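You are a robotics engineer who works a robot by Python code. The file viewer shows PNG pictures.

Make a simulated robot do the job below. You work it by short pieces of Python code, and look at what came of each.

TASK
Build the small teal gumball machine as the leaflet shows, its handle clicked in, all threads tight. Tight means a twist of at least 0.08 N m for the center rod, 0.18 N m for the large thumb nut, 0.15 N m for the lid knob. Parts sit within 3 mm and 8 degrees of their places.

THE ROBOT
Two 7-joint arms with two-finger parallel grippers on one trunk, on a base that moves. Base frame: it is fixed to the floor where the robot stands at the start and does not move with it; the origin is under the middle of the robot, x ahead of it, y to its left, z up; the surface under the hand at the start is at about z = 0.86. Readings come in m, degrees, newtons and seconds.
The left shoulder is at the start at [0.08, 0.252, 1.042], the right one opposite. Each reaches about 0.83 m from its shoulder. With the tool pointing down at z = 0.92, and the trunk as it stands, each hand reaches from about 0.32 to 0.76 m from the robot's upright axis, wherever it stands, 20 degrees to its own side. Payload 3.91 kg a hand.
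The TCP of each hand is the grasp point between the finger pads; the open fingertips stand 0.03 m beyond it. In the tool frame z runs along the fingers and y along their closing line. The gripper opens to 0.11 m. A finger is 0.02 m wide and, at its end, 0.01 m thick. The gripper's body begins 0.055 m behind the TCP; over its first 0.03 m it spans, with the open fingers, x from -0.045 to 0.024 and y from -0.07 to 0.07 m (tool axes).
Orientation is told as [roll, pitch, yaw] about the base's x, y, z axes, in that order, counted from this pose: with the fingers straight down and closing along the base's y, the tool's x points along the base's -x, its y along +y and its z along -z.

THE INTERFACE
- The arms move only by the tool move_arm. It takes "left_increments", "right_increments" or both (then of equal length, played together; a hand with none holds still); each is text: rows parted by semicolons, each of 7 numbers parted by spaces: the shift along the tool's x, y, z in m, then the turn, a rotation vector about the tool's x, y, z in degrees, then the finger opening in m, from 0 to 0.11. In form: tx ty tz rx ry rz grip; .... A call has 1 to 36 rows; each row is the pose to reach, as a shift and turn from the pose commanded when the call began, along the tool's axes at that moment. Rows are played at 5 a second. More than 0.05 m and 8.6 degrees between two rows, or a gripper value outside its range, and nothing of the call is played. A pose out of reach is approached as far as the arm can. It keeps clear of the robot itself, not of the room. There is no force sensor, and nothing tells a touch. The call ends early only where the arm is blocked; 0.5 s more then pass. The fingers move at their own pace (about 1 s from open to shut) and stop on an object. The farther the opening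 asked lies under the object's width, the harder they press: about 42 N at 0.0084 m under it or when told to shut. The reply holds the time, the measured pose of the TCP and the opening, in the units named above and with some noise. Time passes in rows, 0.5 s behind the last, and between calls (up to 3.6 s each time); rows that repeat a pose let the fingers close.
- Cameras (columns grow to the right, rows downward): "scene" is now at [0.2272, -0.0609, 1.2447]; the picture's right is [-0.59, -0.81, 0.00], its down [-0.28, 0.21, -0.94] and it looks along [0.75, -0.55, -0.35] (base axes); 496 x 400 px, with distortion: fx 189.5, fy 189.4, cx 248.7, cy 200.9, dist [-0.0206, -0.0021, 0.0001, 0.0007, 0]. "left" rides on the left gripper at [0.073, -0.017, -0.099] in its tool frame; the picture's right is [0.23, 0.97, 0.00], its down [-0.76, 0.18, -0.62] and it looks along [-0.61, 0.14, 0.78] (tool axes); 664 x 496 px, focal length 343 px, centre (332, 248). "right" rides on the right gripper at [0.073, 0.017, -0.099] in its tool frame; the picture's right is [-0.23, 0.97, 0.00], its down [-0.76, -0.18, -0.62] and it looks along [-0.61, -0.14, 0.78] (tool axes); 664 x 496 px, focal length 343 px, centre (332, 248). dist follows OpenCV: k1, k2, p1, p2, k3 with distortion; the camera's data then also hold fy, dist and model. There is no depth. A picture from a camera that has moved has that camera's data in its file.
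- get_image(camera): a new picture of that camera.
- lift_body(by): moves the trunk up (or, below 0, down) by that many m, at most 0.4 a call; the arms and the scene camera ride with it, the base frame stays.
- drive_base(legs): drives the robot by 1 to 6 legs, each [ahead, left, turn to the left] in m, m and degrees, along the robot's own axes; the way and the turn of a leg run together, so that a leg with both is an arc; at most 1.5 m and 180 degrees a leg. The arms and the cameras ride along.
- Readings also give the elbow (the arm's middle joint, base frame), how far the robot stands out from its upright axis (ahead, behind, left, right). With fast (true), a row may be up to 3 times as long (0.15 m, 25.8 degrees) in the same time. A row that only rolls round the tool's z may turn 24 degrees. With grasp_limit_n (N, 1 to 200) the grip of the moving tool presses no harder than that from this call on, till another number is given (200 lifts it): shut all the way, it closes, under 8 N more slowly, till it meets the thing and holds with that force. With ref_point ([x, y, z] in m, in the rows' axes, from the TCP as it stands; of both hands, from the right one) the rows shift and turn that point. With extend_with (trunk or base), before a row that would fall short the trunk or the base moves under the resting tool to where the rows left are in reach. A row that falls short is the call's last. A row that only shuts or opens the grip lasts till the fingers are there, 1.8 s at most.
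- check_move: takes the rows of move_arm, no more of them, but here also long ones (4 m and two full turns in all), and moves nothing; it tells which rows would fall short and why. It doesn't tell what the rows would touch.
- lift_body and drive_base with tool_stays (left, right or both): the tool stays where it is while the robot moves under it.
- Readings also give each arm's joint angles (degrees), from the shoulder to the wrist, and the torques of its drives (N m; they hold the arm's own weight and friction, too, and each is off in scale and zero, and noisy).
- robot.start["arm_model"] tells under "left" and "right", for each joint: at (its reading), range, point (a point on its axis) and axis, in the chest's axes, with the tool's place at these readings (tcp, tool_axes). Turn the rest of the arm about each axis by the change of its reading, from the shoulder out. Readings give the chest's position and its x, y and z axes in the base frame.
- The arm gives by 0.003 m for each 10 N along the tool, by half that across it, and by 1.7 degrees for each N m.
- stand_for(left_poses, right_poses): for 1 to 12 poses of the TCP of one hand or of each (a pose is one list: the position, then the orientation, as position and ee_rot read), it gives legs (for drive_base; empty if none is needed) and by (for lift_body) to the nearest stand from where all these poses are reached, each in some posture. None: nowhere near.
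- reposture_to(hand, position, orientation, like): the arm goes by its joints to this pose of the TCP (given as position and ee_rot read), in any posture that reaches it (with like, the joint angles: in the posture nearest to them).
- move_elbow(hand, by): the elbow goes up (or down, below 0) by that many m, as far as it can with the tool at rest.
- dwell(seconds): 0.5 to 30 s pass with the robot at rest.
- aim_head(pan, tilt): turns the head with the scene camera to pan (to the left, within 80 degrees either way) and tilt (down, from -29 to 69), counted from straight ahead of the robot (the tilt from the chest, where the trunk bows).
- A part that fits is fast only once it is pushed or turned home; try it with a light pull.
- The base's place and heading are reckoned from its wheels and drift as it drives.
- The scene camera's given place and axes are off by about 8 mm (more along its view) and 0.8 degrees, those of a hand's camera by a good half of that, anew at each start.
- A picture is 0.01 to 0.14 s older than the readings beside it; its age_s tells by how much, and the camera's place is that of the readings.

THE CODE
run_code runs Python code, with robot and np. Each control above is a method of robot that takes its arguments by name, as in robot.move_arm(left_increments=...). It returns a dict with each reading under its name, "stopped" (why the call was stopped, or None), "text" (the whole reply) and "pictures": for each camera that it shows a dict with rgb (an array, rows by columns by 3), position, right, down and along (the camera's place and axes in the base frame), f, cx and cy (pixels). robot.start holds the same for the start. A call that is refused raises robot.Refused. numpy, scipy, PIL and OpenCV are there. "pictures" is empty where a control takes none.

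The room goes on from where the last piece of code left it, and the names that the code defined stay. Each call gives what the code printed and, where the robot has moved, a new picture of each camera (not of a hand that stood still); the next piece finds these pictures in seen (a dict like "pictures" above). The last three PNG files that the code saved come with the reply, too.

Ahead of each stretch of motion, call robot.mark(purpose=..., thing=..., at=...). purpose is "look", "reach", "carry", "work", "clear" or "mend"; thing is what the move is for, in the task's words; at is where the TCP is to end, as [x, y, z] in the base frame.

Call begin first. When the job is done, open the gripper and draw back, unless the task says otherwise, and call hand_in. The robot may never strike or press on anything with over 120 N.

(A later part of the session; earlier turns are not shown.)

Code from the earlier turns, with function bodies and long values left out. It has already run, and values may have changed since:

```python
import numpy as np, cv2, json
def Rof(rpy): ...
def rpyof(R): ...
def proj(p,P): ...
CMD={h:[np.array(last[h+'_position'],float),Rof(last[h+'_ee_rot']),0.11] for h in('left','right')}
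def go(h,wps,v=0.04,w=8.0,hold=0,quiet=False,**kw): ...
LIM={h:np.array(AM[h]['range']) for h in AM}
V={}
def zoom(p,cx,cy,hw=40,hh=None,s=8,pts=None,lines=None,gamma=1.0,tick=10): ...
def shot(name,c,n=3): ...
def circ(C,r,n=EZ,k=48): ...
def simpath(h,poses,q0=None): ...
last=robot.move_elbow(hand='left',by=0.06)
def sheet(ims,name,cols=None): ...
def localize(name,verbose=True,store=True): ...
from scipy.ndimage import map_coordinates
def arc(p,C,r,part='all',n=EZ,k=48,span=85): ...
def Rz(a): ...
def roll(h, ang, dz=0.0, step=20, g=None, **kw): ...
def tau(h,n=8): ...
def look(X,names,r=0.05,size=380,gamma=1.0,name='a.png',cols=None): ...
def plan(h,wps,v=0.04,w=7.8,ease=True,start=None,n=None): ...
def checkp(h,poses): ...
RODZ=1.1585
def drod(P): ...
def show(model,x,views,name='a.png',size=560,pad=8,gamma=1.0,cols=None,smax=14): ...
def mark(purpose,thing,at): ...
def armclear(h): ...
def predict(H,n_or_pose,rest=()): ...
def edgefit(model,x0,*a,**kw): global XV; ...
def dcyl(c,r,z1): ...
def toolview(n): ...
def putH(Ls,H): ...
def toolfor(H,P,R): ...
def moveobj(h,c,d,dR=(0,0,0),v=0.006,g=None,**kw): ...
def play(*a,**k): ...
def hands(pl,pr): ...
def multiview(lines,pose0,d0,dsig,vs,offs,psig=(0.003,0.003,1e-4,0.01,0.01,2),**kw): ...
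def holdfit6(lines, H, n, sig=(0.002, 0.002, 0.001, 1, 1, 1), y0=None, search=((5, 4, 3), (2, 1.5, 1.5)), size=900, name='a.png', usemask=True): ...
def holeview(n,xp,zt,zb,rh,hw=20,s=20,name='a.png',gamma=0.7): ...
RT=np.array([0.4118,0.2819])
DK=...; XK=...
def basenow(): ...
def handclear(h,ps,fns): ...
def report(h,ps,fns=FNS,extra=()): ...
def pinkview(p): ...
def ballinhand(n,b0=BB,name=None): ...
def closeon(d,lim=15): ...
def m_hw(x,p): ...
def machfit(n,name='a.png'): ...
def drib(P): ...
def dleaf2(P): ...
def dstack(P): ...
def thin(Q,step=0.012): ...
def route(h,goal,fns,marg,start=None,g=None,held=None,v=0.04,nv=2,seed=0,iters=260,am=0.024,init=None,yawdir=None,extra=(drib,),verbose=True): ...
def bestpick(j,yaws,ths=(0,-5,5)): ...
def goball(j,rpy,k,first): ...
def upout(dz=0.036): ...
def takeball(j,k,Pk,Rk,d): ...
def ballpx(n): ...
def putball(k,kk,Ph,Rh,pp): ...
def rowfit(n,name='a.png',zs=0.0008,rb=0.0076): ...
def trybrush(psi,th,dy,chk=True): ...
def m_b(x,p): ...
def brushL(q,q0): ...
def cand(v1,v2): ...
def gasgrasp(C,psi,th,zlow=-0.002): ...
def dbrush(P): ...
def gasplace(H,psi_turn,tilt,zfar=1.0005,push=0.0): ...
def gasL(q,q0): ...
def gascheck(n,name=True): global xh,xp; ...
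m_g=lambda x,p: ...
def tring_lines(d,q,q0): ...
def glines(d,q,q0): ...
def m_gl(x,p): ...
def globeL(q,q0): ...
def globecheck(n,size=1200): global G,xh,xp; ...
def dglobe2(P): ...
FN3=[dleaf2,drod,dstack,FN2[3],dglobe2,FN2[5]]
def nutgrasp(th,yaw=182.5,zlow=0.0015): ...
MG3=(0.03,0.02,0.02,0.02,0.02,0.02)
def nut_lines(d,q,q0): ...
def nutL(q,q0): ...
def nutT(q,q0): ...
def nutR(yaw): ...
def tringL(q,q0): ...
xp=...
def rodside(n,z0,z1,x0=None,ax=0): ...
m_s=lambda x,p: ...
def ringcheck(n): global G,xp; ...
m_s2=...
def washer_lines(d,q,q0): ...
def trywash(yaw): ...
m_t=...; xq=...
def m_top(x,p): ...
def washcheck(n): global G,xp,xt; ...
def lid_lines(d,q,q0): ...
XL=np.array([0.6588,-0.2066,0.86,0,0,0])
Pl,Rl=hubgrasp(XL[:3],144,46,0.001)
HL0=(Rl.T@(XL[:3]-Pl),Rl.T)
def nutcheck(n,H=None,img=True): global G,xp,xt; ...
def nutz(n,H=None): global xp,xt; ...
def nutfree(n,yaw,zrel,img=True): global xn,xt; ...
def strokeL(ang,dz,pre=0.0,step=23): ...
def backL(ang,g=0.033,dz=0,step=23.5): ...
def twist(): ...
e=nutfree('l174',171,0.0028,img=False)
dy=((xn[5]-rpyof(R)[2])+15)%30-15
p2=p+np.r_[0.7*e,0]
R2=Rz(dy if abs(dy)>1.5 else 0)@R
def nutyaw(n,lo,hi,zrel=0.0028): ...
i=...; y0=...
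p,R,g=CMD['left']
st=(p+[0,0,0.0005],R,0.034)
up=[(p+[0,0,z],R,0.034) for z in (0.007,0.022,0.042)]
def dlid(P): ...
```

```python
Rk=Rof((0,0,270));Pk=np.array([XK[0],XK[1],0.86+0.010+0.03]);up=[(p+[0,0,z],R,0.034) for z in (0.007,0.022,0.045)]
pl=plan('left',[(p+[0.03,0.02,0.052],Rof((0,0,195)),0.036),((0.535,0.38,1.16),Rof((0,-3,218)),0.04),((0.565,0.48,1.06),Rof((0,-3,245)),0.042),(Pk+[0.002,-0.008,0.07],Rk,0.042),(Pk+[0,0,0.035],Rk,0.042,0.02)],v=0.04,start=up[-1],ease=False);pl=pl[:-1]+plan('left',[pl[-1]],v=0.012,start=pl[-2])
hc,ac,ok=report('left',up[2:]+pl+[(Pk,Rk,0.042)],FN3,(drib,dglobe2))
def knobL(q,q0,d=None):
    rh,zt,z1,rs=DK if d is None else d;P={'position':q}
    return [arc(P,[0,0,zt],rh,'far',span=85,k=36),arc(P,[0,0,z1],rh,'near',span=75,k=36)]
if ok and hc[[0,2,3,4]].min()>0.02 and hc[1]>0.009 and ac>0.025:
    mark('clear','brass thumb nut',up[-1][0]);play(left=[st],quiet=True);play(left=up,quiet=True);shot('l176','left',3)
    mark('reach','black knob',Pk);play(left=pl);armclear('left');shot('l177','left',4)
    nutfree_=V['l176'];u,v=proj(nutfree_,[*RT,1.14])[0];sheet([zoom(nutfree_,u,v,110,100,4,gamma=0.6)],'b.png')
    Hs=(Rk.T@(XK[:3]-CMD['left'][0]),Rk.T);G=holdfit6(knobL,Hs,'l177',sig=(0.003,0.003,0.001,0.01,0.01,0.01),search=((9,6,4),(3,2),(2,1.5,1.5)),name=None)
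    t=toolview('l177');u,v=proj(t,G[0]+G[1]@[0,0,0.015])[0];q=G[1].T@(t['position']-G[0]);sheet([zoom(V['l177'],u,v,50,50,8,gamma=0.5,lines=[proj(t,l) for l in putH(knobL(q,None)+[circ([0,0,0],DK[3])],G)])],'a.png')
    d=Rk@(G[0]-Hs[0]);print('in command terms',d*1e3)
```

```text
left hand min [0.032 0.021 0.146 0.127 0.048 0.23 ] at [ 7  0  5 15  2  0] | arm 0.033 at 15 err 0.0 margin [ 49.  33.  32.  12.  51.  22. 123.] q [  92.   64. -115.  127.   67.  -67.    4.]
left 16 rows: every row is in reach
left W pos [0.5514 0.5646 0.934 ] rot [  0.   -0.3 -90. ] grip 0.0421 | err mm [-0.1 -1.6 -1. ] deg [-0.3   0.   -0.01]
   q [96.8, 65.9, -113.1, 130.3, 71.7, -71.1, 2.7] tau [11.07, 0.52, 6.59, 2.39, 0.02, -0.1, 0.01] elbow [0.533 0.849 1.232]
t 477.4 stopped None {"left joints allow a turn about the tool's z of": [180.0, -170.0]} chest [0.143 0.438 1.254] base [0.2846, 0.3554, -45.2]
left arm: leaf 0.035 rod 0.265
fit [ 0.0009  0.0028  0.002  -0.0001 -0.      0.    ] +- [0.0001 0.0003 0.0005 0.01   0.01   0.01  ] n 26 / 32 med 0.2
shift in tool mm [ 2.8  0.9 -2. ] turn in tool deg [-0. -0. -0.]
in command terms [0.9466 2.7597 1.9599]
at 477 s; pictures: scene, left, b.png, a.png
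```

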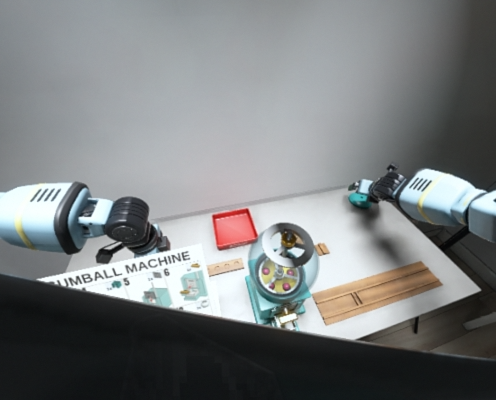

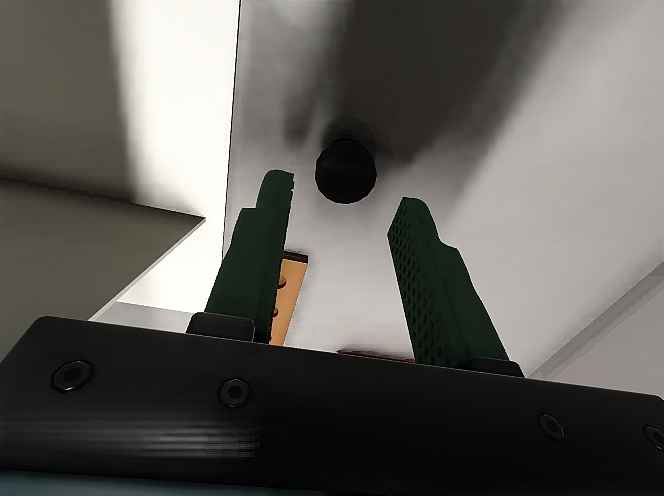

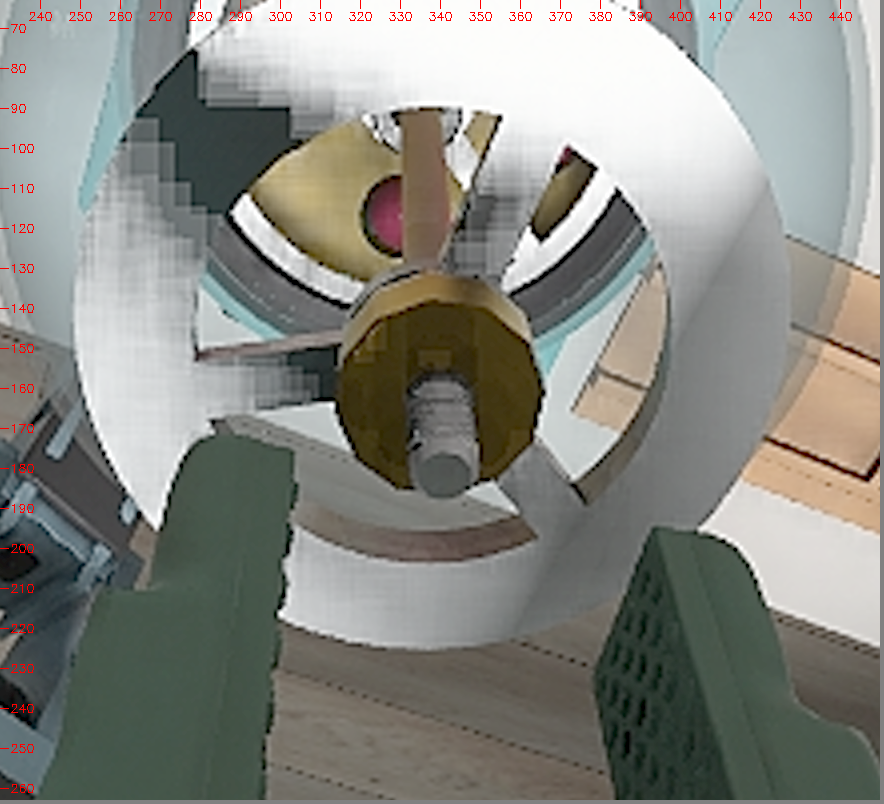

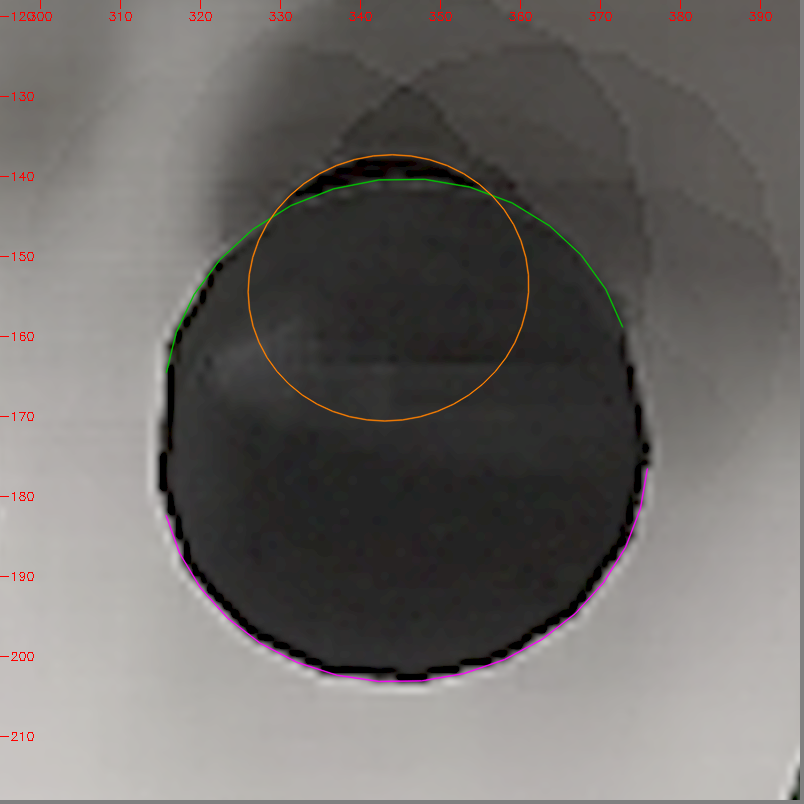

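```python
Pt=Pk+d*[0.9,0.85,0.6];HK0=(np.array([0,0,0.04]),Rk.T)
go('left',[(Pt+[0,0,0.01],Rk,0.04,0.015),(Pt,Rk,0.038,0.005)]);armclear('left')
def knobshow(n,G,name='a.png'):
    t=toolview(n);u,v=proj(t,G[0]+G[1]@[0,0,0.015])[0];q=G[1].T@(t['position']-G[0]);sheet([zoom(V[n],u,v,52,52,8,gamma=0.5,lines=[proj(t,l) for l in putH(knobL(q,None)+[circ([0,0,0],DK[3])],G)])],name)
shot('l178','left',5);G=holdfit6(knobL,HK0,'l178',sig=(0.003,0.003,0.001,0.01,0.01,0.01),search=((6,4),(3,2),(2,1.5,1.5)),name=None);print('rel. to nominal',Rk@(G[0]-HK0[0])*1e3);knobshow('l178',G)
```

```text
left W pos [0.5544 0.5666 0.8998] rot [  0.   -0.2 -90. ] grip 0.0393 | err mm [ 2.  -2.  -1.4] deg [-0.2   0.   -0.01]
   q [92.4, 64.2, -114.4, 126.9, 67.5, -67.5, 2.9] tau [10.52, 2.22, 6.32, 2.57, -0.06, 0.01, 0.03] elbow [0.535 0.844 1.218]
t 478.8 stopped None {"left joints allow a turn about the tool's z of": [180.0, -170.0]} chest [0.143 0.438 1.254] base [0.2846, 0.3554, -45.2]
left arm: leaf 0.033 rod 0.267
fit [-0.0013  0.0012  0.0004 -0.0001 -0.      0.    ] +- [0.0001 0.0004 0.0005 0.01   0.01   0.01  ] n 21 / 32 med 0.17
shift in tool mm [ 1.2 -1.3 -0.4] turn in tool deg [-0. -0. -0.]
rel. to nominal [-1.2847  1.1713  0.4308]
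at 479 s; pictures: scene, left, a.png
```

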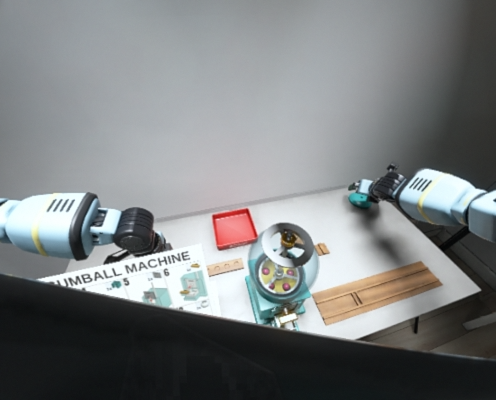

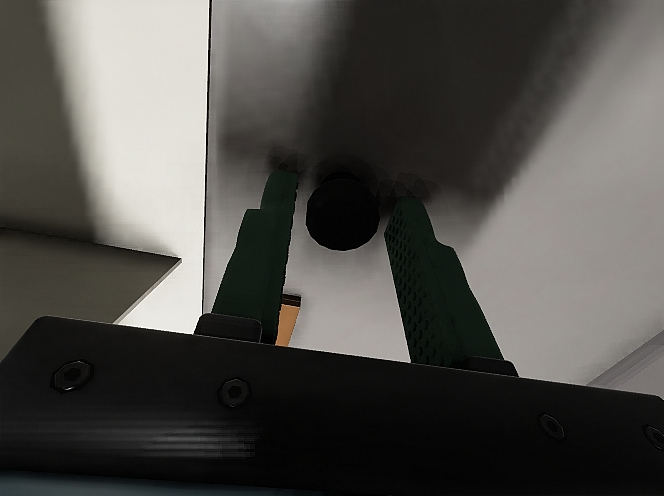

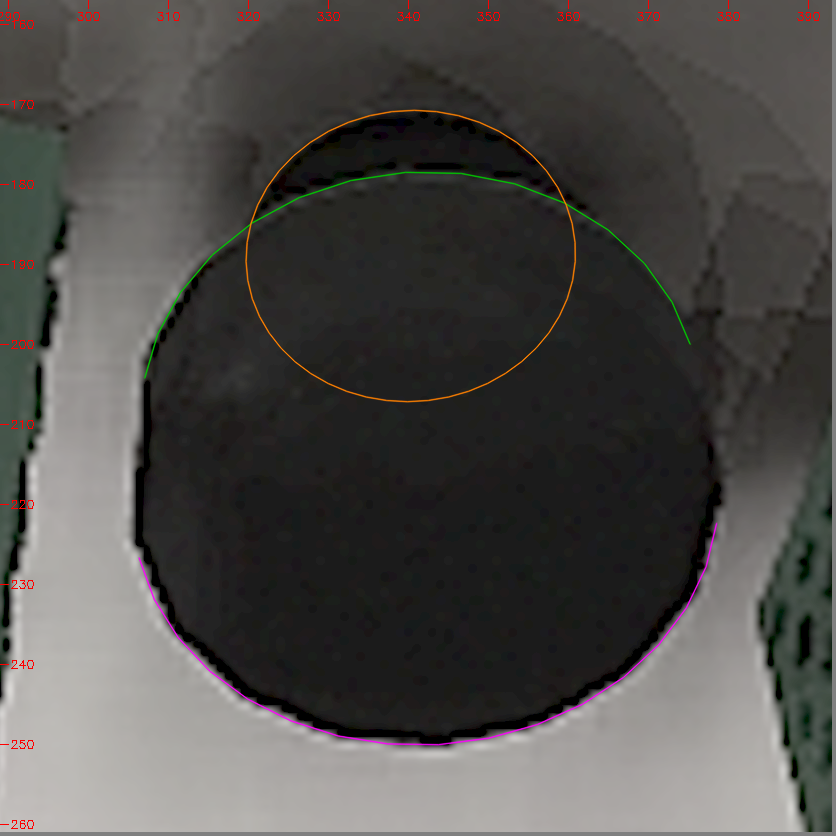

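```python
p,R,g=CMD['left'];p2=p+[-0.0012,0.001,0.0]
pl=plan('left',[(p2+[0,0,0.012],None,None,0.008),(p2+[0.008,-0.008,0.08],Rof((0,0,277)),None,0.025),((0.578,0.51,1.11),Rof((0,0,305)),None),((0.565,0.44,1.22),Rof((0,0,345)),None)],v=0.035,start=(p2,R,0.0))
hc,ac,ok=report('left',[(a,b,0.027) for a,b,c in pl],FN3,(drib,dglobe2));print(len(pl))
play(left=[(p2,R,0.034),(p2,R,0.033),(p2,R,0.0)],grasp_limit_n=60)
if ok and 0.024<last['left_grip_width']<0.029 and hc.min()>0.02 and ac>0.025:
    mark('carry','black knob',pl[-1][0]);play(left=pl);shot('l179','left',5)
    def knobL2(q,q0):return knobL(q,q0)+[arc({'position':q},[0,0,0],DK[3],'near',span=35,k=60)]
    HK=holdfit6(knobL2,HK0,'l179',sig=(0.002,0.001,0.001,0.3,0.3,0.01),search=((5,4,3),(2,1.5,1.5)),name=None);print(HK[0]*1e3);knobshow('l179',HK)
```

```text
left hand min [0.034 0.187 0.181 0.132 0.154 0.241] at [ 0 12  3  0  6  0] | arm 0.031 at 0 err 0.0 margin [44. 66. 33. 12. 50. 19. 91.] q [126.  43. -93. 113. 114. -96.  81.]
left 15 rows: every row is in reach
15
left W pos [0.5516 0.5685 0.9009] rot [  0.   -0.4 -90.1] grip 0.026 | err mm [ 0.4 -1.  -0.3] deg [-0.4   0.   -0.11]
   q [92.3, 64.6, -114.5, 127.4, 67.2, -67.5, 3.0] tau [10.75, 1.76, 6.45, 2.38, 0.04, -0.03, 0.03] elbow [0.536 0.847 1.219]
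t 479.7 stopped None {"left joints allow a turn about the tool's z of": [180.0, -170.0]} chest [0.143 0.438 1.254] base [0.2846, 0.3554, -45.2]
left W pos [0.5669 0.4377 1.2204] rot [  0.    0.  -14.9] grip 0.026 | err mm [ 1.9 -2.3  0.4] deg [0.   0.   0.09]
   q [126.7, 43.2, -94.3, 113.2, 113.7, -95.3, 80.5] tau [14.58, -1.46, 7.77, -2.22, 0.04, 0.04, -0.04] elbow [0.562 0.743 1.369]
t 483.1 stopped None {"left joints allow a turn about the tool's z of": [260.0, -110.0]} chest [0.142 0.438 1.254] base [0.2846, 0.3554, -45.2]
fit [-0.     -0.0006  0.0003 -0.1073 -0.0905  0.    ] +- [0.0002 0.0002 0.0004 0.275  0.2901 0.01  ] n 25 / 43 med 0.18
shift in tool mm [-0.6 -0.  -0.3] turn in tool deg [-0.09 -0.11 -0.  ]
[-0.6293 -0.0275 39.6609]
at 483 s; pictures: scene, left, a.png
```

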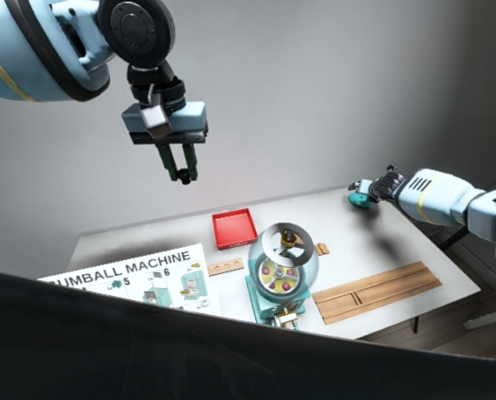

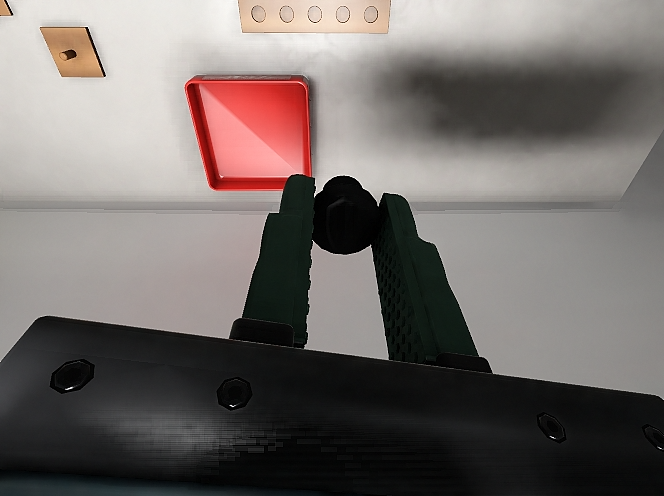

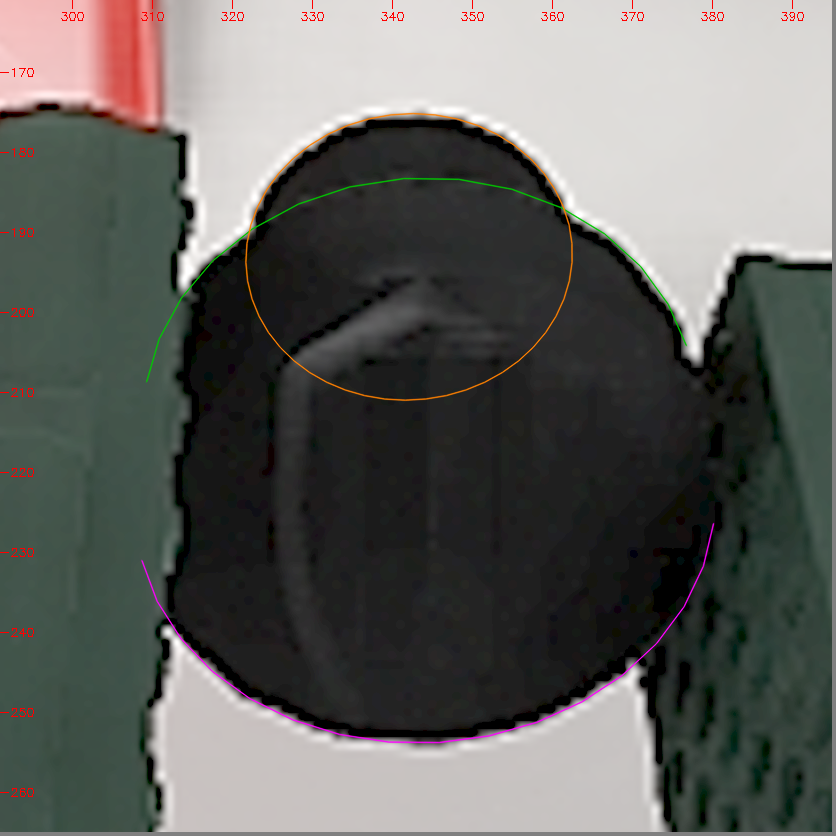

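```python
shot('r180','right',5)
XL2,DL2,of_=multiview(lid_lines,[0.6588,-0.2066,0.86,0,0,0],[0.045,0.0078,0.0208,0.0047],[0.0005,0.001,0.001,0.0003],['r180','r71','r27','r92'],[0.002,0.001,0.001,0.001],psig=(0.001,0.001,1e-4,0.01,0.01,0.01),search=(2.5,2,1.5,1.5,1.2),size=640,cols=2,init=[[0,0.001,0],[-0.0013,-0.0003,0],[0.0007,0.001,0],[0,0.0016,0]])
print('in command terms',(XL2[:3]+of_[0]-XL[:3]-(V['r180']['tool'][0]-CMD['right'][0]))*1e3)
```

```text
pose [ 0.6588 -0.2066  0.86    0.0002  0.001   0.    ] dims [0.0447 0.0089 0.0221 0.0047] 
offs mm [[-0.1, 1.3, 0.2], [-1.3, -0.4, 0.0], [0.7, 1.0, -0.3], [0.0, 1.6, 0.1]]
in command terms [ 2.1585 -1.1056 -1.8143]
at 483 s; pictures: a.png
```

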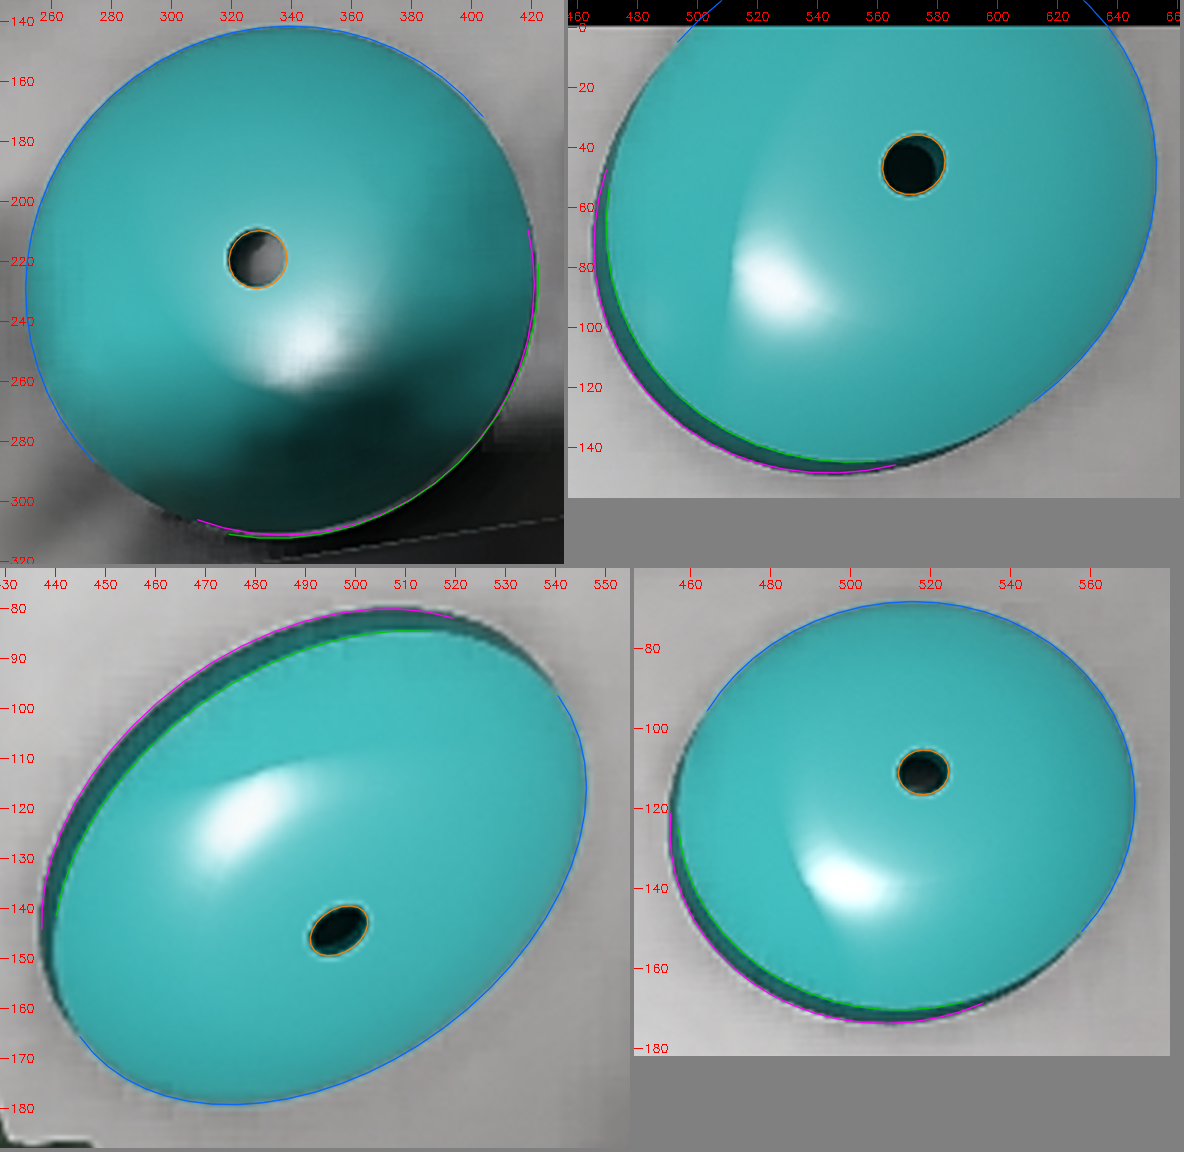

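```python
def lidL(q,q0):return [circ([0,0,DL2[1]],DL2[0],k=72),circ([0,0,DL2[2]],DL2[3],k=20)]
Pt=Pl+[0.002,-0.001,-0.0008]
mark('reach','teal lid',Pt);go('right',[(Pt+[0,0,0.009],Rl,0.104,0.016),(Pt,Rl,0.102,0.005)])
shot('r181','right',4);G=holdfit6(lidL,HL0,'r181',sig=(0.002,0.002,0.002,0.2,0.2,0.001),size=800);print('rel. to nominal, W mm',(Rl@(G[0]-HL0[0])*1e3).round(1))
```

```text
right W pos [ 0.6474 -0.1979  0.8896] rot [ -0.5  46.  143.4] grip 0.102 | err mm [-2.   1.4  2.1] deg [ 0.28 -0.21 -0.25]
   q [87.0, 24.7, -119.2, 39.7, -116.7, 22.7, 62.0] tau [31.52, 1.17, 4.37, -0.61, -0.22, -0.29, -0.03] elbow [ 0.273 -0.032  1.17 ]
t 484.7 stopped None {"right joints allow a turn about the tool's z of": [150.0, -240.0]} chest [0.142 0.438 1.254] base [0.2846, 0.3554, -45.2]
fit [ 0.0004  0.0003 -0.0024 -0.1877  0.1513  0.    ] +- [0.0001 0.     0.0001 0.1261 0.1297 0.001 ] n 83 / 94 med 0.13
shift in tool mm [-1.6 -0.4  1.8] turn in tool deg [-0.17 -0.01 -0.17]
rel. to nominal, W mm [ 0.4  0.3 -2.4]
at 485 s; pictures: scene, right, a.png
```

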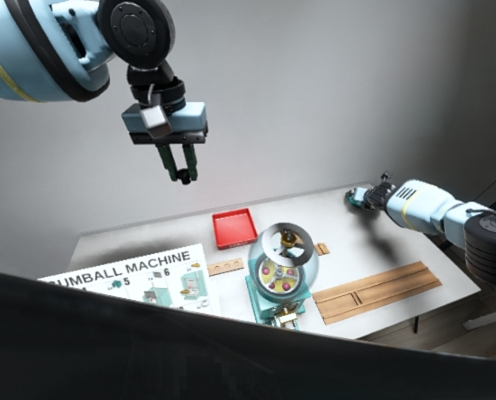

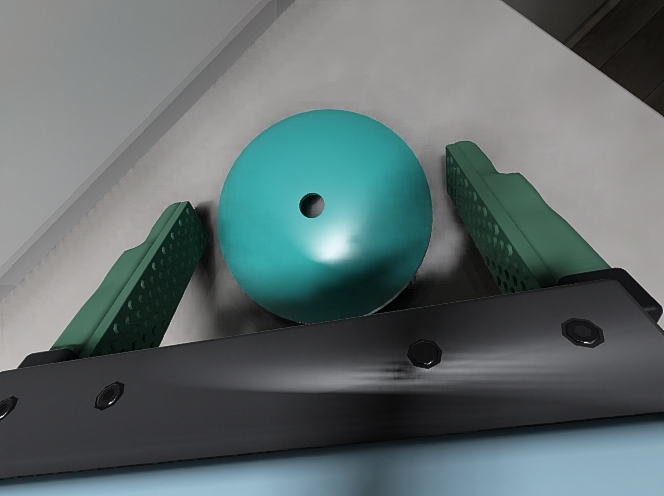

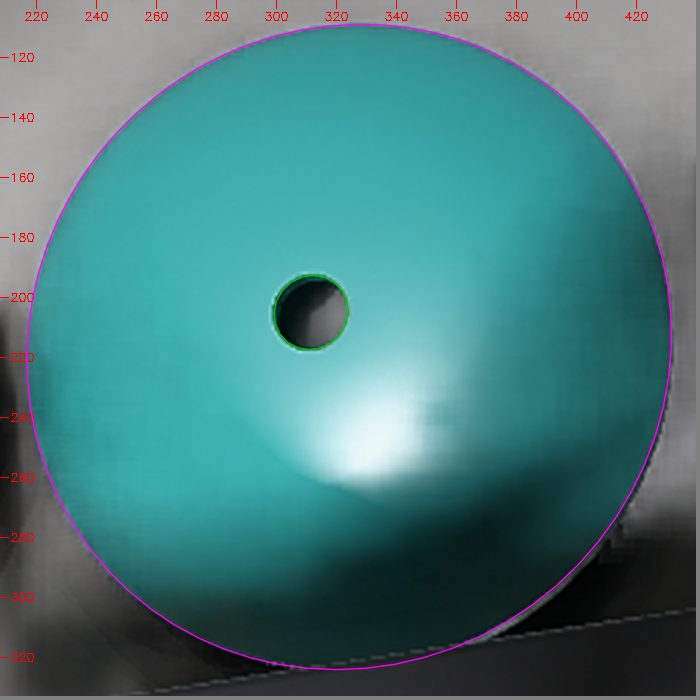

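```python
p,R,g=CMD['right'];p2=p+[0.0003,0.0002,-0.0017]
play(right=[(p2,R,0.097),(p2,R,0.095),(p2,R,0.07),(p2,R,0.07)],grasp_limit_n=60)
shot('r182','right',4);HL=holdfit6(lidL,G,'r182',sig=(0.002,0.002,0.002,1,1,0.001),name=None);print('rel. to nominal, W mm',(Rl@(HL[0]-HL0[0])*1e3).round(1))
p,R,g=CMD['right']
lp=np.array([[r_*np.cos(a),r_*np.sin(a),z_] for a in np.linspace(0,6.28,48) for r_,z_ in((0.045,0),(0.04,0))])@HL[1].T+HL[0]
def lidplan(turn):
    Pa,Ra=toolfor(HL,[*RT,RODZ+0.012],Rz(turn));Pe,_=toolfor(HL,[*RT,1.128],Rz(turn));y1=144+turn
    pp=plan('right',[(p+[0,0,0.01],None,None,0.007),(p+[-0.01,0.015,0.06],None,None,0.025),((0.56,-0.03,1.1),Rof((0,38,144+turn*0.3)),None),(Pa+[0.045,-0.10,0.012],Rof((0,41,y1-14)),None),(Pa+[0.004,-0.012,0.002],Ra,None,0.028),(Pa+[0,0,-0.012],Ra,None,0.01)],v=0.036)
    full=pp+[(Pe,Ra,0.07)];o=simpath('right',full);Q=np.array([a[0] for a in o]);m=np.minimum(Q-LIM['right'][:,0],LIM['right'][:,1]-Q)
    print(turn,len(pp),'err',max(a[1] for a in o).round(3),'margin',m.min(0).round(0),'j6',Q[::2,5].round(0),'maxstep',np.abs(np.diff(Q,axis=0)).max().round(0));checkp('right',full);hands([tuple(CMD['left'])],[(a,b,0.1) for a,b,c in pp[-4:]])
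    print([round(float(drod(lp@b.T+a).min()),3) for a,b,c in pp][-9:],handclear('right',[(a,b,0.1) for a,b,c in full],FN3).min(0).round(3));return pp,Pe,Ra
L1=lidplan(110);L2=lidplan(125)
```

```text
right W pos [ 0.6475 -0.1976  0.888 ] rot [ -0.3  46.1 143.6] grip 0.0875 | err mm [-2.2  1.5  2.2] deg [ 0.11 -0.2  -0.2 ]
   q [86.7, 24.4, -119.2, 39.1, -116.9, 22.6, 62.0] tau [28.59, -0.01, 3.8, 0.03, -0.14, -0.28, 0.08] elbow [ 0.278 -0.03   1.168]
t 486.0 stopped None {"right joints allow a turn about the tool's z of": [150.0, -240.0]} chest [0.144 0.439 1.255] base [0.2846, 0.3554, -45.2]
fit [-0.0004 -0.0004  0.0018  0.0438  0.0393  0.    ] +- [0.0001 0.     0.0001 0.1664 0.1716 0.001 ] n 72 / 94 med 0.16
shift in tool mm [ 1.2  0.5 -1.3] turn in tool deg [ 0.01 -0.06  0.01]
rel. to nominal, W mm [-0.  -0.1 -0.6]
110 25 err 0.0 margin [ 42.  47.  23.  14.  39.  63. 101.] j6 [22. 27. 32. 35. 37. 40. 40. 42. 47. 52. 48. 44. 42.] maxstep 10.0
right 26 rows: every row is in reach
hand to hand 0.148 3
[0.122, 0.094, 0.068, 0.04, 0.017, 0.015, 0.028, 0.033, 0.036] [0.145 0.037 0.118 0.265 0.01  0.179]
125 26 err 0.0 margin [ 45.  47.  22.  22.  39.  54. 101.] j6 [22. 27. 32. 33. 35. 38. 39. 44. 51. 58. 60. 57. 54. 50.] maxstep 11.0
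right 27 rows: every row is in reach
hand to hand 0.136 3
[0.116, 0.092, 0.069, 0.042, 0.017, 0.014, 0.028, 0.033, 0.036] [0.134 0.044 0.118 0.264 0.01  0.179]
at 486 s; pictures: scene, right
```

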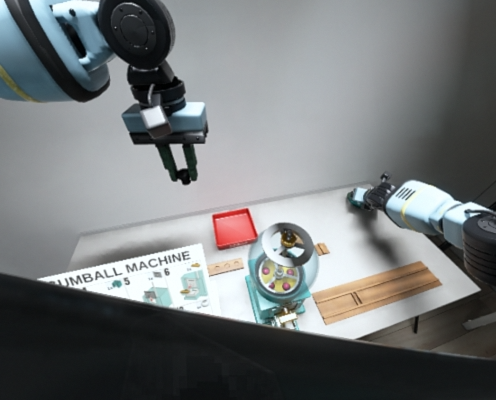

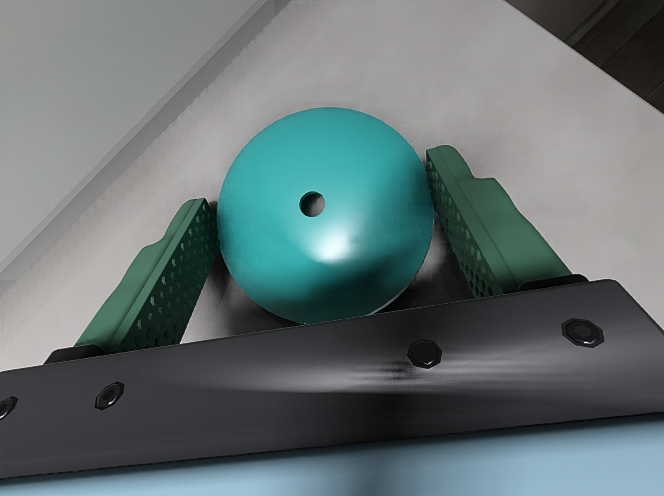

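```python
pp,Pe,Ra=L2
def lidcheck(n,xq0=(0.4118,0.2815,1.0064)):
    global xp,xq,G
    shot(n,'right',5);localize(n,store=False);G=holdfit6(lidL,HL,n,sig=(0.0005,0.0005,0.0005,0.5,0.5,0.001),name=None,search=((2,1.5,1.5),));xp=predict(G,n)
    xq=np.r_[xq0,0,0,0]
    for s in((3.5,2.5),(1.5,1.5)):xq=edgefit(m_s2,xq,[n],[0.002,0.002,0.0005,.01,.01,.01],search=s,verbose=False)
    print('lid',xp,'globe',xq[:3],'off mm',((xp[:2]-xq[:2])*1e3).round(1),'lid over ring',round((xp[2]-xq[2]-0.1214)*1e3,1))
    sheet(show(m_s2,xq,[n],size=650,name=None)+holeview(n,xp,DL2[2],DL2[2]-0.004,0.0047,name=None,hw=18,s=16,gamma=0.6),'a.png',3)
mark('carry','teal lid',Pe)
play(right=pp[:3],quiet=True);shot('r183','right',2);G=holdfit6(lidL,HL,'r183',sig=(0.002,0.002,0.002,1,1,0.001),name=None)
if np.linalg.norm(G[0]-HL[0])<0.002:
    play(right=pp[3:]);lidcheck('r184')
```

```text
fit [ 0.0002 -0.     -0.0002 -0.1059  0.0103  0.    ] +- [0.0001 0.     0.0001 0.1659 0.1679 0.001 ] n 76 / 94 med 0.14
shift in tool mm [-0.1 -0.1  0.3] turn in tool deg [-0.06  0.05 -0.07]
right W pos [0.4103 0.2694 1.1909] rot [ -0.4  46.7 -91.2] grip 0.0864 | err mm [-1.3  1.7  3.5] deg [0.63 0.04 0.08]
   q [114.8, 43.4, -95.5, 120.9, -44.2, 53.8, -48.6] tau [20.59, -0.92, 7.15, 0.72, 0.37, -0.53, -0.11] elbow [ 0.19  -0.097  1.322]
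t 492.2 stopped None {"right joints allow a turn about the tool's z of": [270.0, -140.0]} chest [0.142 0.439 1.257] base [0.2846, 0.3554, -45.2]
r184 n 13 in 10 med 0.73 true tcp [0.4093 0.2681 1.1915] -read mm [-0.9 -1.3  0.6] deg [-0.14  0.05  0.  ] sd [0.5 0.6 0.5]
fit [-0.0005 -0.0002 -0.0014 -0.4583  0.2766 -0.    ] +- [0.0001 0.0001 0.0002 0.2293 0.1784 0.001 ] n 57 / 94 med 0.21
shift in tool mm [-1.2  0.4  0.8] turn in tool deg [-0.37  0.05 -0.38]
lid [  0.4099   0.2823   1.1612   0.5266  -0.4469 125.0767] globe [0.4118 0.2815 1.0068] off mm [-1.9  0.8] lid over ring 33.0
at 492 s; pictures: scene, right, a.png
```

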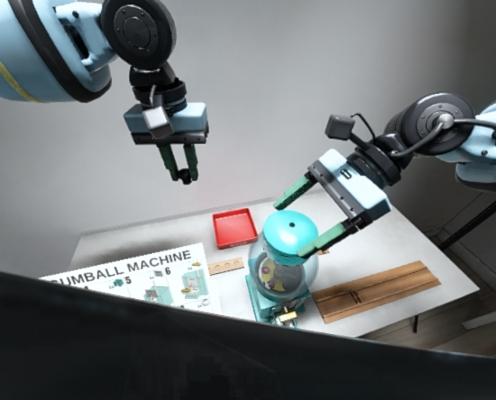

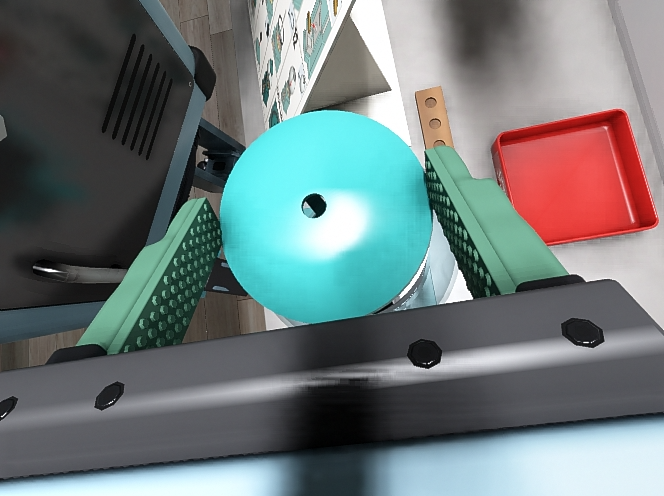

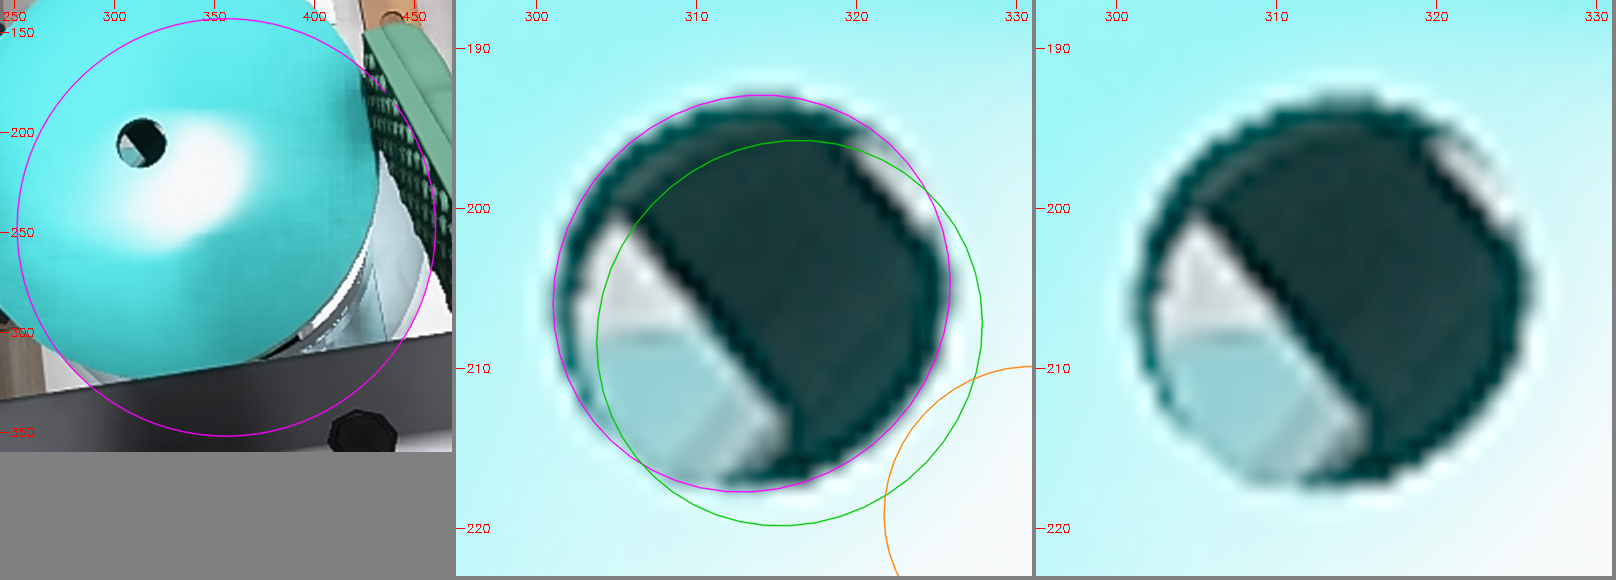

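```python
shot('r185','right',1);G=holdfit6(lidL,G,'r185',sig=(0.001,0.001,0.001,0.5,0.5,0.001),name=None,search=((3,2),(2,1.5,1.5)));HL=G
moveobj('right',xp[:3],[0.0017,-0.0004,-0.0195],dR=(-0.4,0.4,0),v=0.007);lidcheck('r186')
```

```text
fit [ 0.0004  0.0002 -0.0011  0.5548 -0.2942 -0.    ] +- [0.0001 0.     0.0001 0.1687 0.1654 0.001 ] n 75 / 94 med 0.2
shift in tool mm [-0.6 -0.4  0.9] turn in tool deg [ 0.43 -0.09  0.45]
right W pos [0.4107 0.2676 1.1721] rot [ -0.5  46.  -91.4] grip 0.0864 | err mm [-2.8  0.1  4.1] deg [ 0.33 -0.28 -0.05]
   q [113.1, 43.2, -96.9, 121.2, -46.6, 52.5, -49.0] tau [21.83, -1.38, 7.18, 1.42, 0.64, -0.3, 0.05] elbow [ 0.195 -0.095  1.314]
t 493.4 stopped None {"right joints allow a turn about the tool's z of": [280.0, -140.0]} chest [0.142 0.438 1.257] base [0.2846, 0.3554, -45.2]
r186 n 15 in 10 med 0.54 true tcp [0.4108 0.2673 1.172 ] -read mm [ 0.1 -0.3 -0.1] deg [-0.03 -0.02  0.  ] sd [0.5 0.6 0.5]
fit [ 0.0001 -0.     -0.0002  0.0897 -0.1824  0.    ] +- [0.0001 0.     0.0001 0.1614 0.1661 0.001 ] n 78 / 94 med 0.16
shift in tool mm [-0.1 -0.   0.2] turn in tool deg [0.12 0.09 0.13]
lid [  0.4109   0.2815   1.1404  -0.0346   0.3705 124.9498] globe [0.4113 0.2813 1.0069] off mm [-0.4  0.3] lid over ring 12.0
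at 493 s; pictures: scene, right, a.png
```

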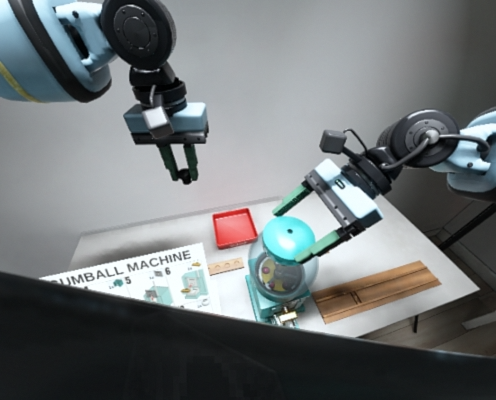

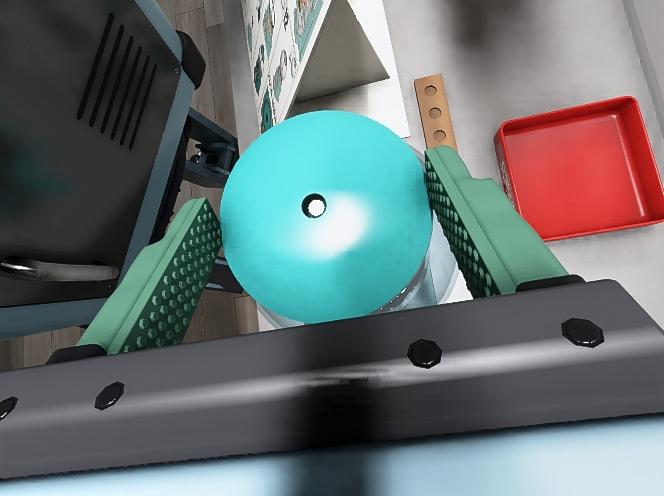

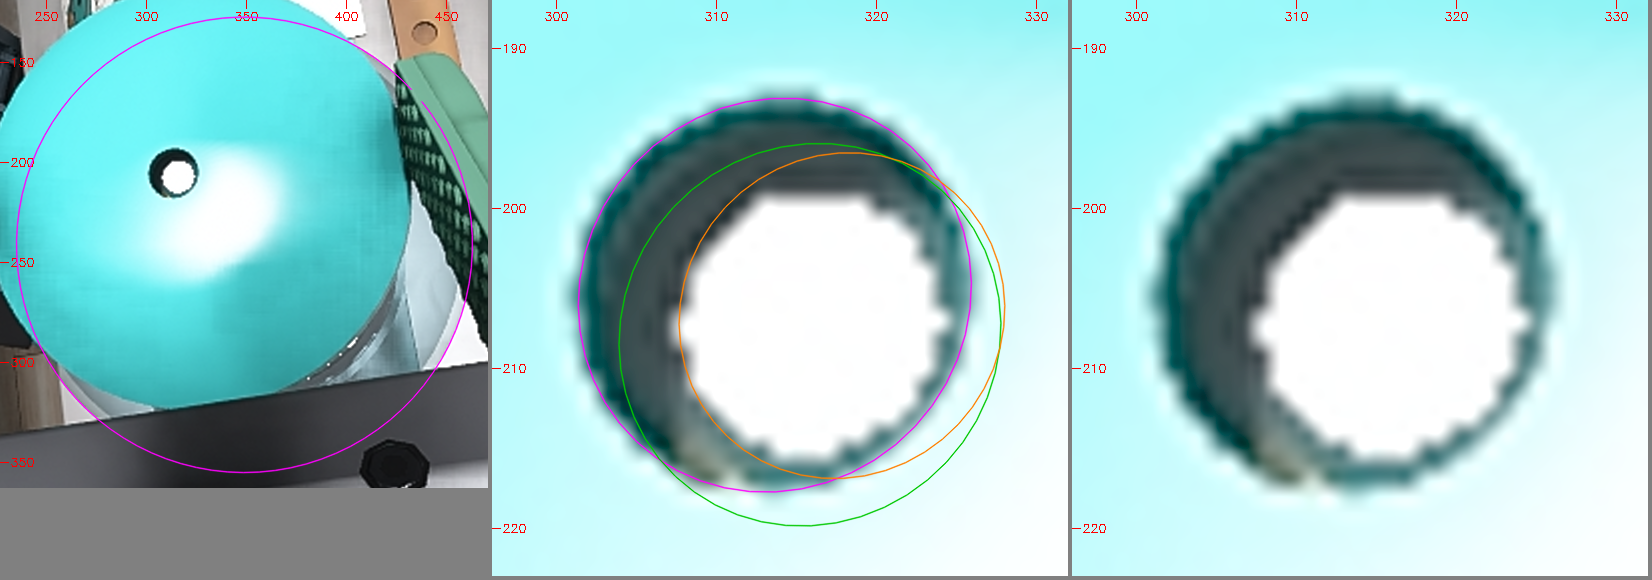

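```python
p,R,g=CMD['right']
go('right',[(p+[0,0,-0.004],None,None,0.002),(p+[0,0,-0.0132],None,None,0.003)]);lidcheck('r187')
```

```text
right W pos [0.4124 0.2679 1.1583] rot [ -0.4  46.2 -91.3] grip 0.0864 | err mm [-1.1  0.4  3.5] deg [ 0.53 -0.35 -0.02]
   q [111.8, 43.2, -97.6, 121.4, -47.9, 51.7, -49.6] tau [20.63, -0.76, 7.48, 1.28, 0.4, -0.46, 0.01] elbow [ 0.197 -0.098  1.31 ]
t 495.1 stopped None {"right joints allow a turn about the tool's z of": [280.0, -140.0]} chest [0.142 0.439 1.257] base [0.2846, 0.3554, -45.2]
r187 n 12 in 9 med 0.52 true tcp [0.411  0.2668 1.1589] -read mm [-1.4 -1.1  0.6] deg [-0.1   0.09  0.02] sd [0.5 0.6 0.5]
fit [ 0.0001 -0.     -0.0001  0.0822 -0.1932 -0.    ] +- [0.0001 0.     0.0001 0.1888 0.1933 0.001 ] n 70 / 94 med 0.22
shift in tool mm [-0.1 -0.   0.1] turn in tool deg [0.12 0.11 0.13]
lid [  0.4112   0.2811   1.1274   0.1046   0.4011 124.9906] globe [0.4115 0.2814 1.0063] off mm [-0.4 -0.3] lid over ring -0.3
at 495 s; pictures: scene, right, a.png
```

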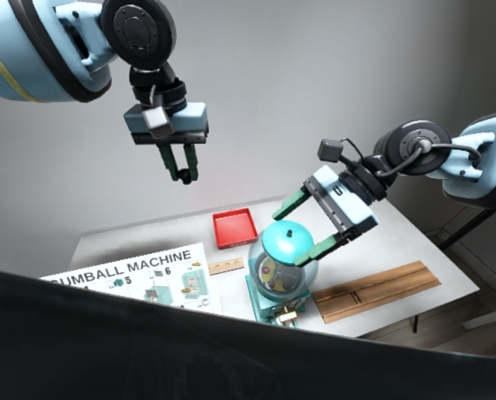

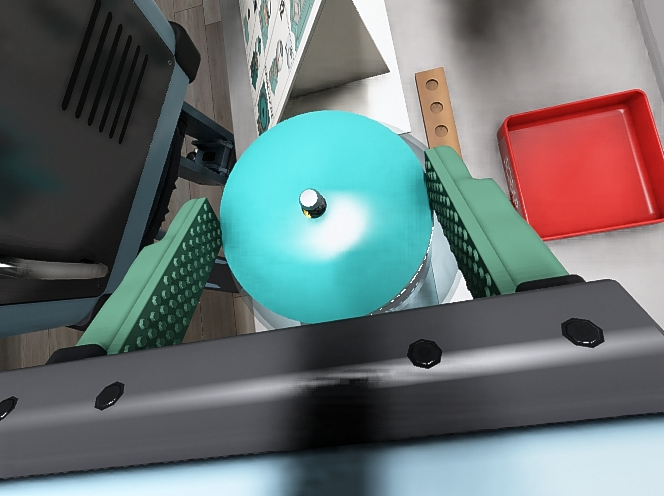

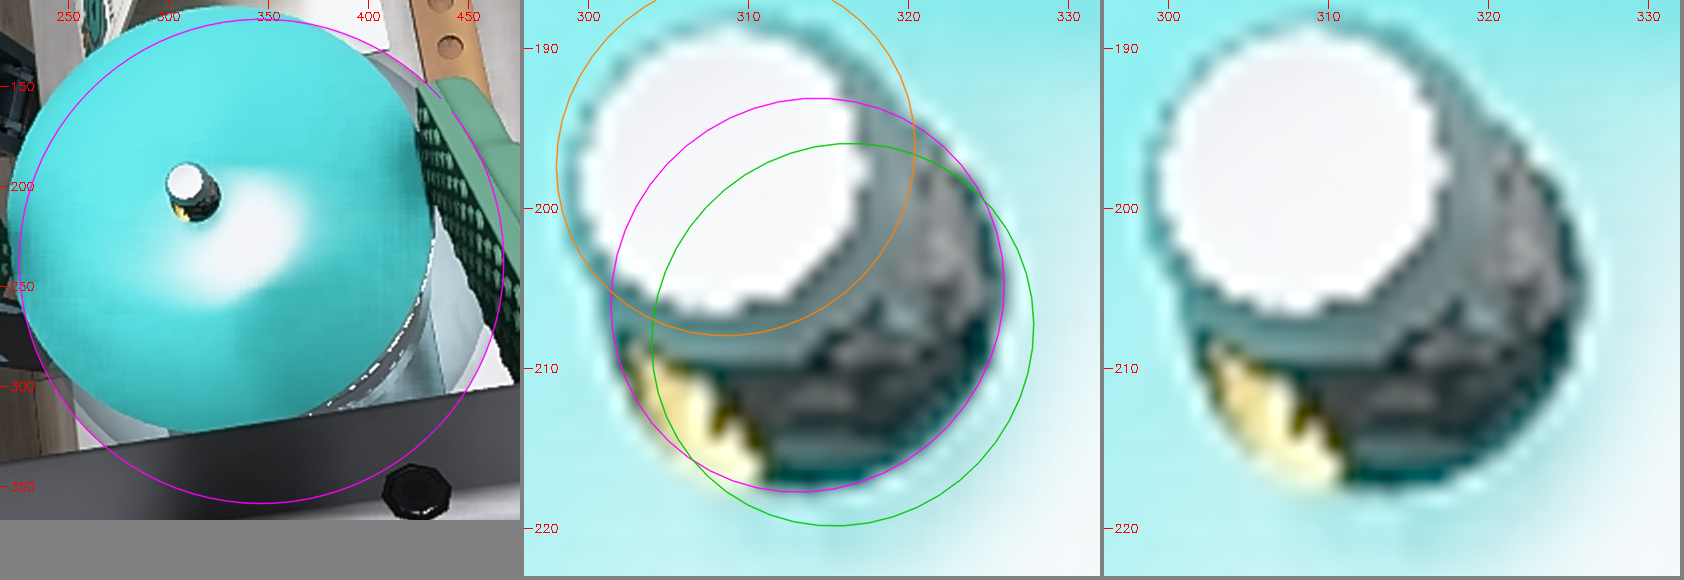

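```python
p,R,g=CMD['right'];st=(p+[0,0,-0.0008],R,0.102)
for goal in [((0.42,0.05,1.16),(0,95,272)),((0.45,0.05,1.16),(0,95,280)),((0.48,0.05,1.15),(0,90,288)),((0.45,0.07,1.13),(0,90,280))]:
    pr=plan('right',[(p+[0,-0.004,0.008],None,None,0.006),(p+[0,-0.07,0.025],None,None,0.025),(goal[0],Rof(goal[1]),0.1)],start=st,v=0.04)
    o=simpath('right',pr);Q=np.array([a[0] for a in o]);m=np.minimum(Q-LIM['right'][:,0],LIM['right'][:,1]-Q)
    print(goal,len(pr),'err',max(a[1] for a in o).round(3),'margin',m.min(0).round(0),'j6',Q[::2,5].round(0),Q[-1].round(0));checkp('right',pr);print(handclear('right',pr,[dlid,dglobe2]).min(0).round(3))
```

```text
((0.42, 0.05, 1.16), (0, 95, 272)) 12 err 0.0 margin [ 58.  66.  49.  23. 116.  24.  72.] j6 [52. 56. 63. 68. 76. 88.] [  83.   57.  -86.   83.   -3.   91. -100.]
right 12 rows: every row is in reach
[0.002 0.011]
((0.45, 0.05, 1.16), (0, 95, 280)) 12 err 0.0 margin [ 58.  66.  49.  23. 116.  13.  74.] j6 [52. 56. 63. 71. 83. 98.] [ 85.  46. -86.  70.  -4. 102. -98.]
right 12 rows: every row is in reach
[0.002 0.011]
((0.48, 0.05, 1.15), (0, 90, 288)) 12 err 0.0 margin [ 58.  58.  49.  23. 116.   1.  73.] j6 [ 52.  56.  63.  73.  89. 108.] [ 88.  35. -87.  54.  -9. 114. -99.]
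right 12 rows: every row is in reach
[0.002 0.011]
((0.45, 0.07, 1.13), (0, 90, 280)) 12 err 0.0 margin [ 58.  66.  49.  23. 116.  18.  71.] j6 [52. 56. 63. 69. 79. 93.] [  84.   46.  -87.   73.   -9.   97. -101.]
right 12 rows: every row is in reach
[0.002 0.011]
at 495 s; pictures: scene
```

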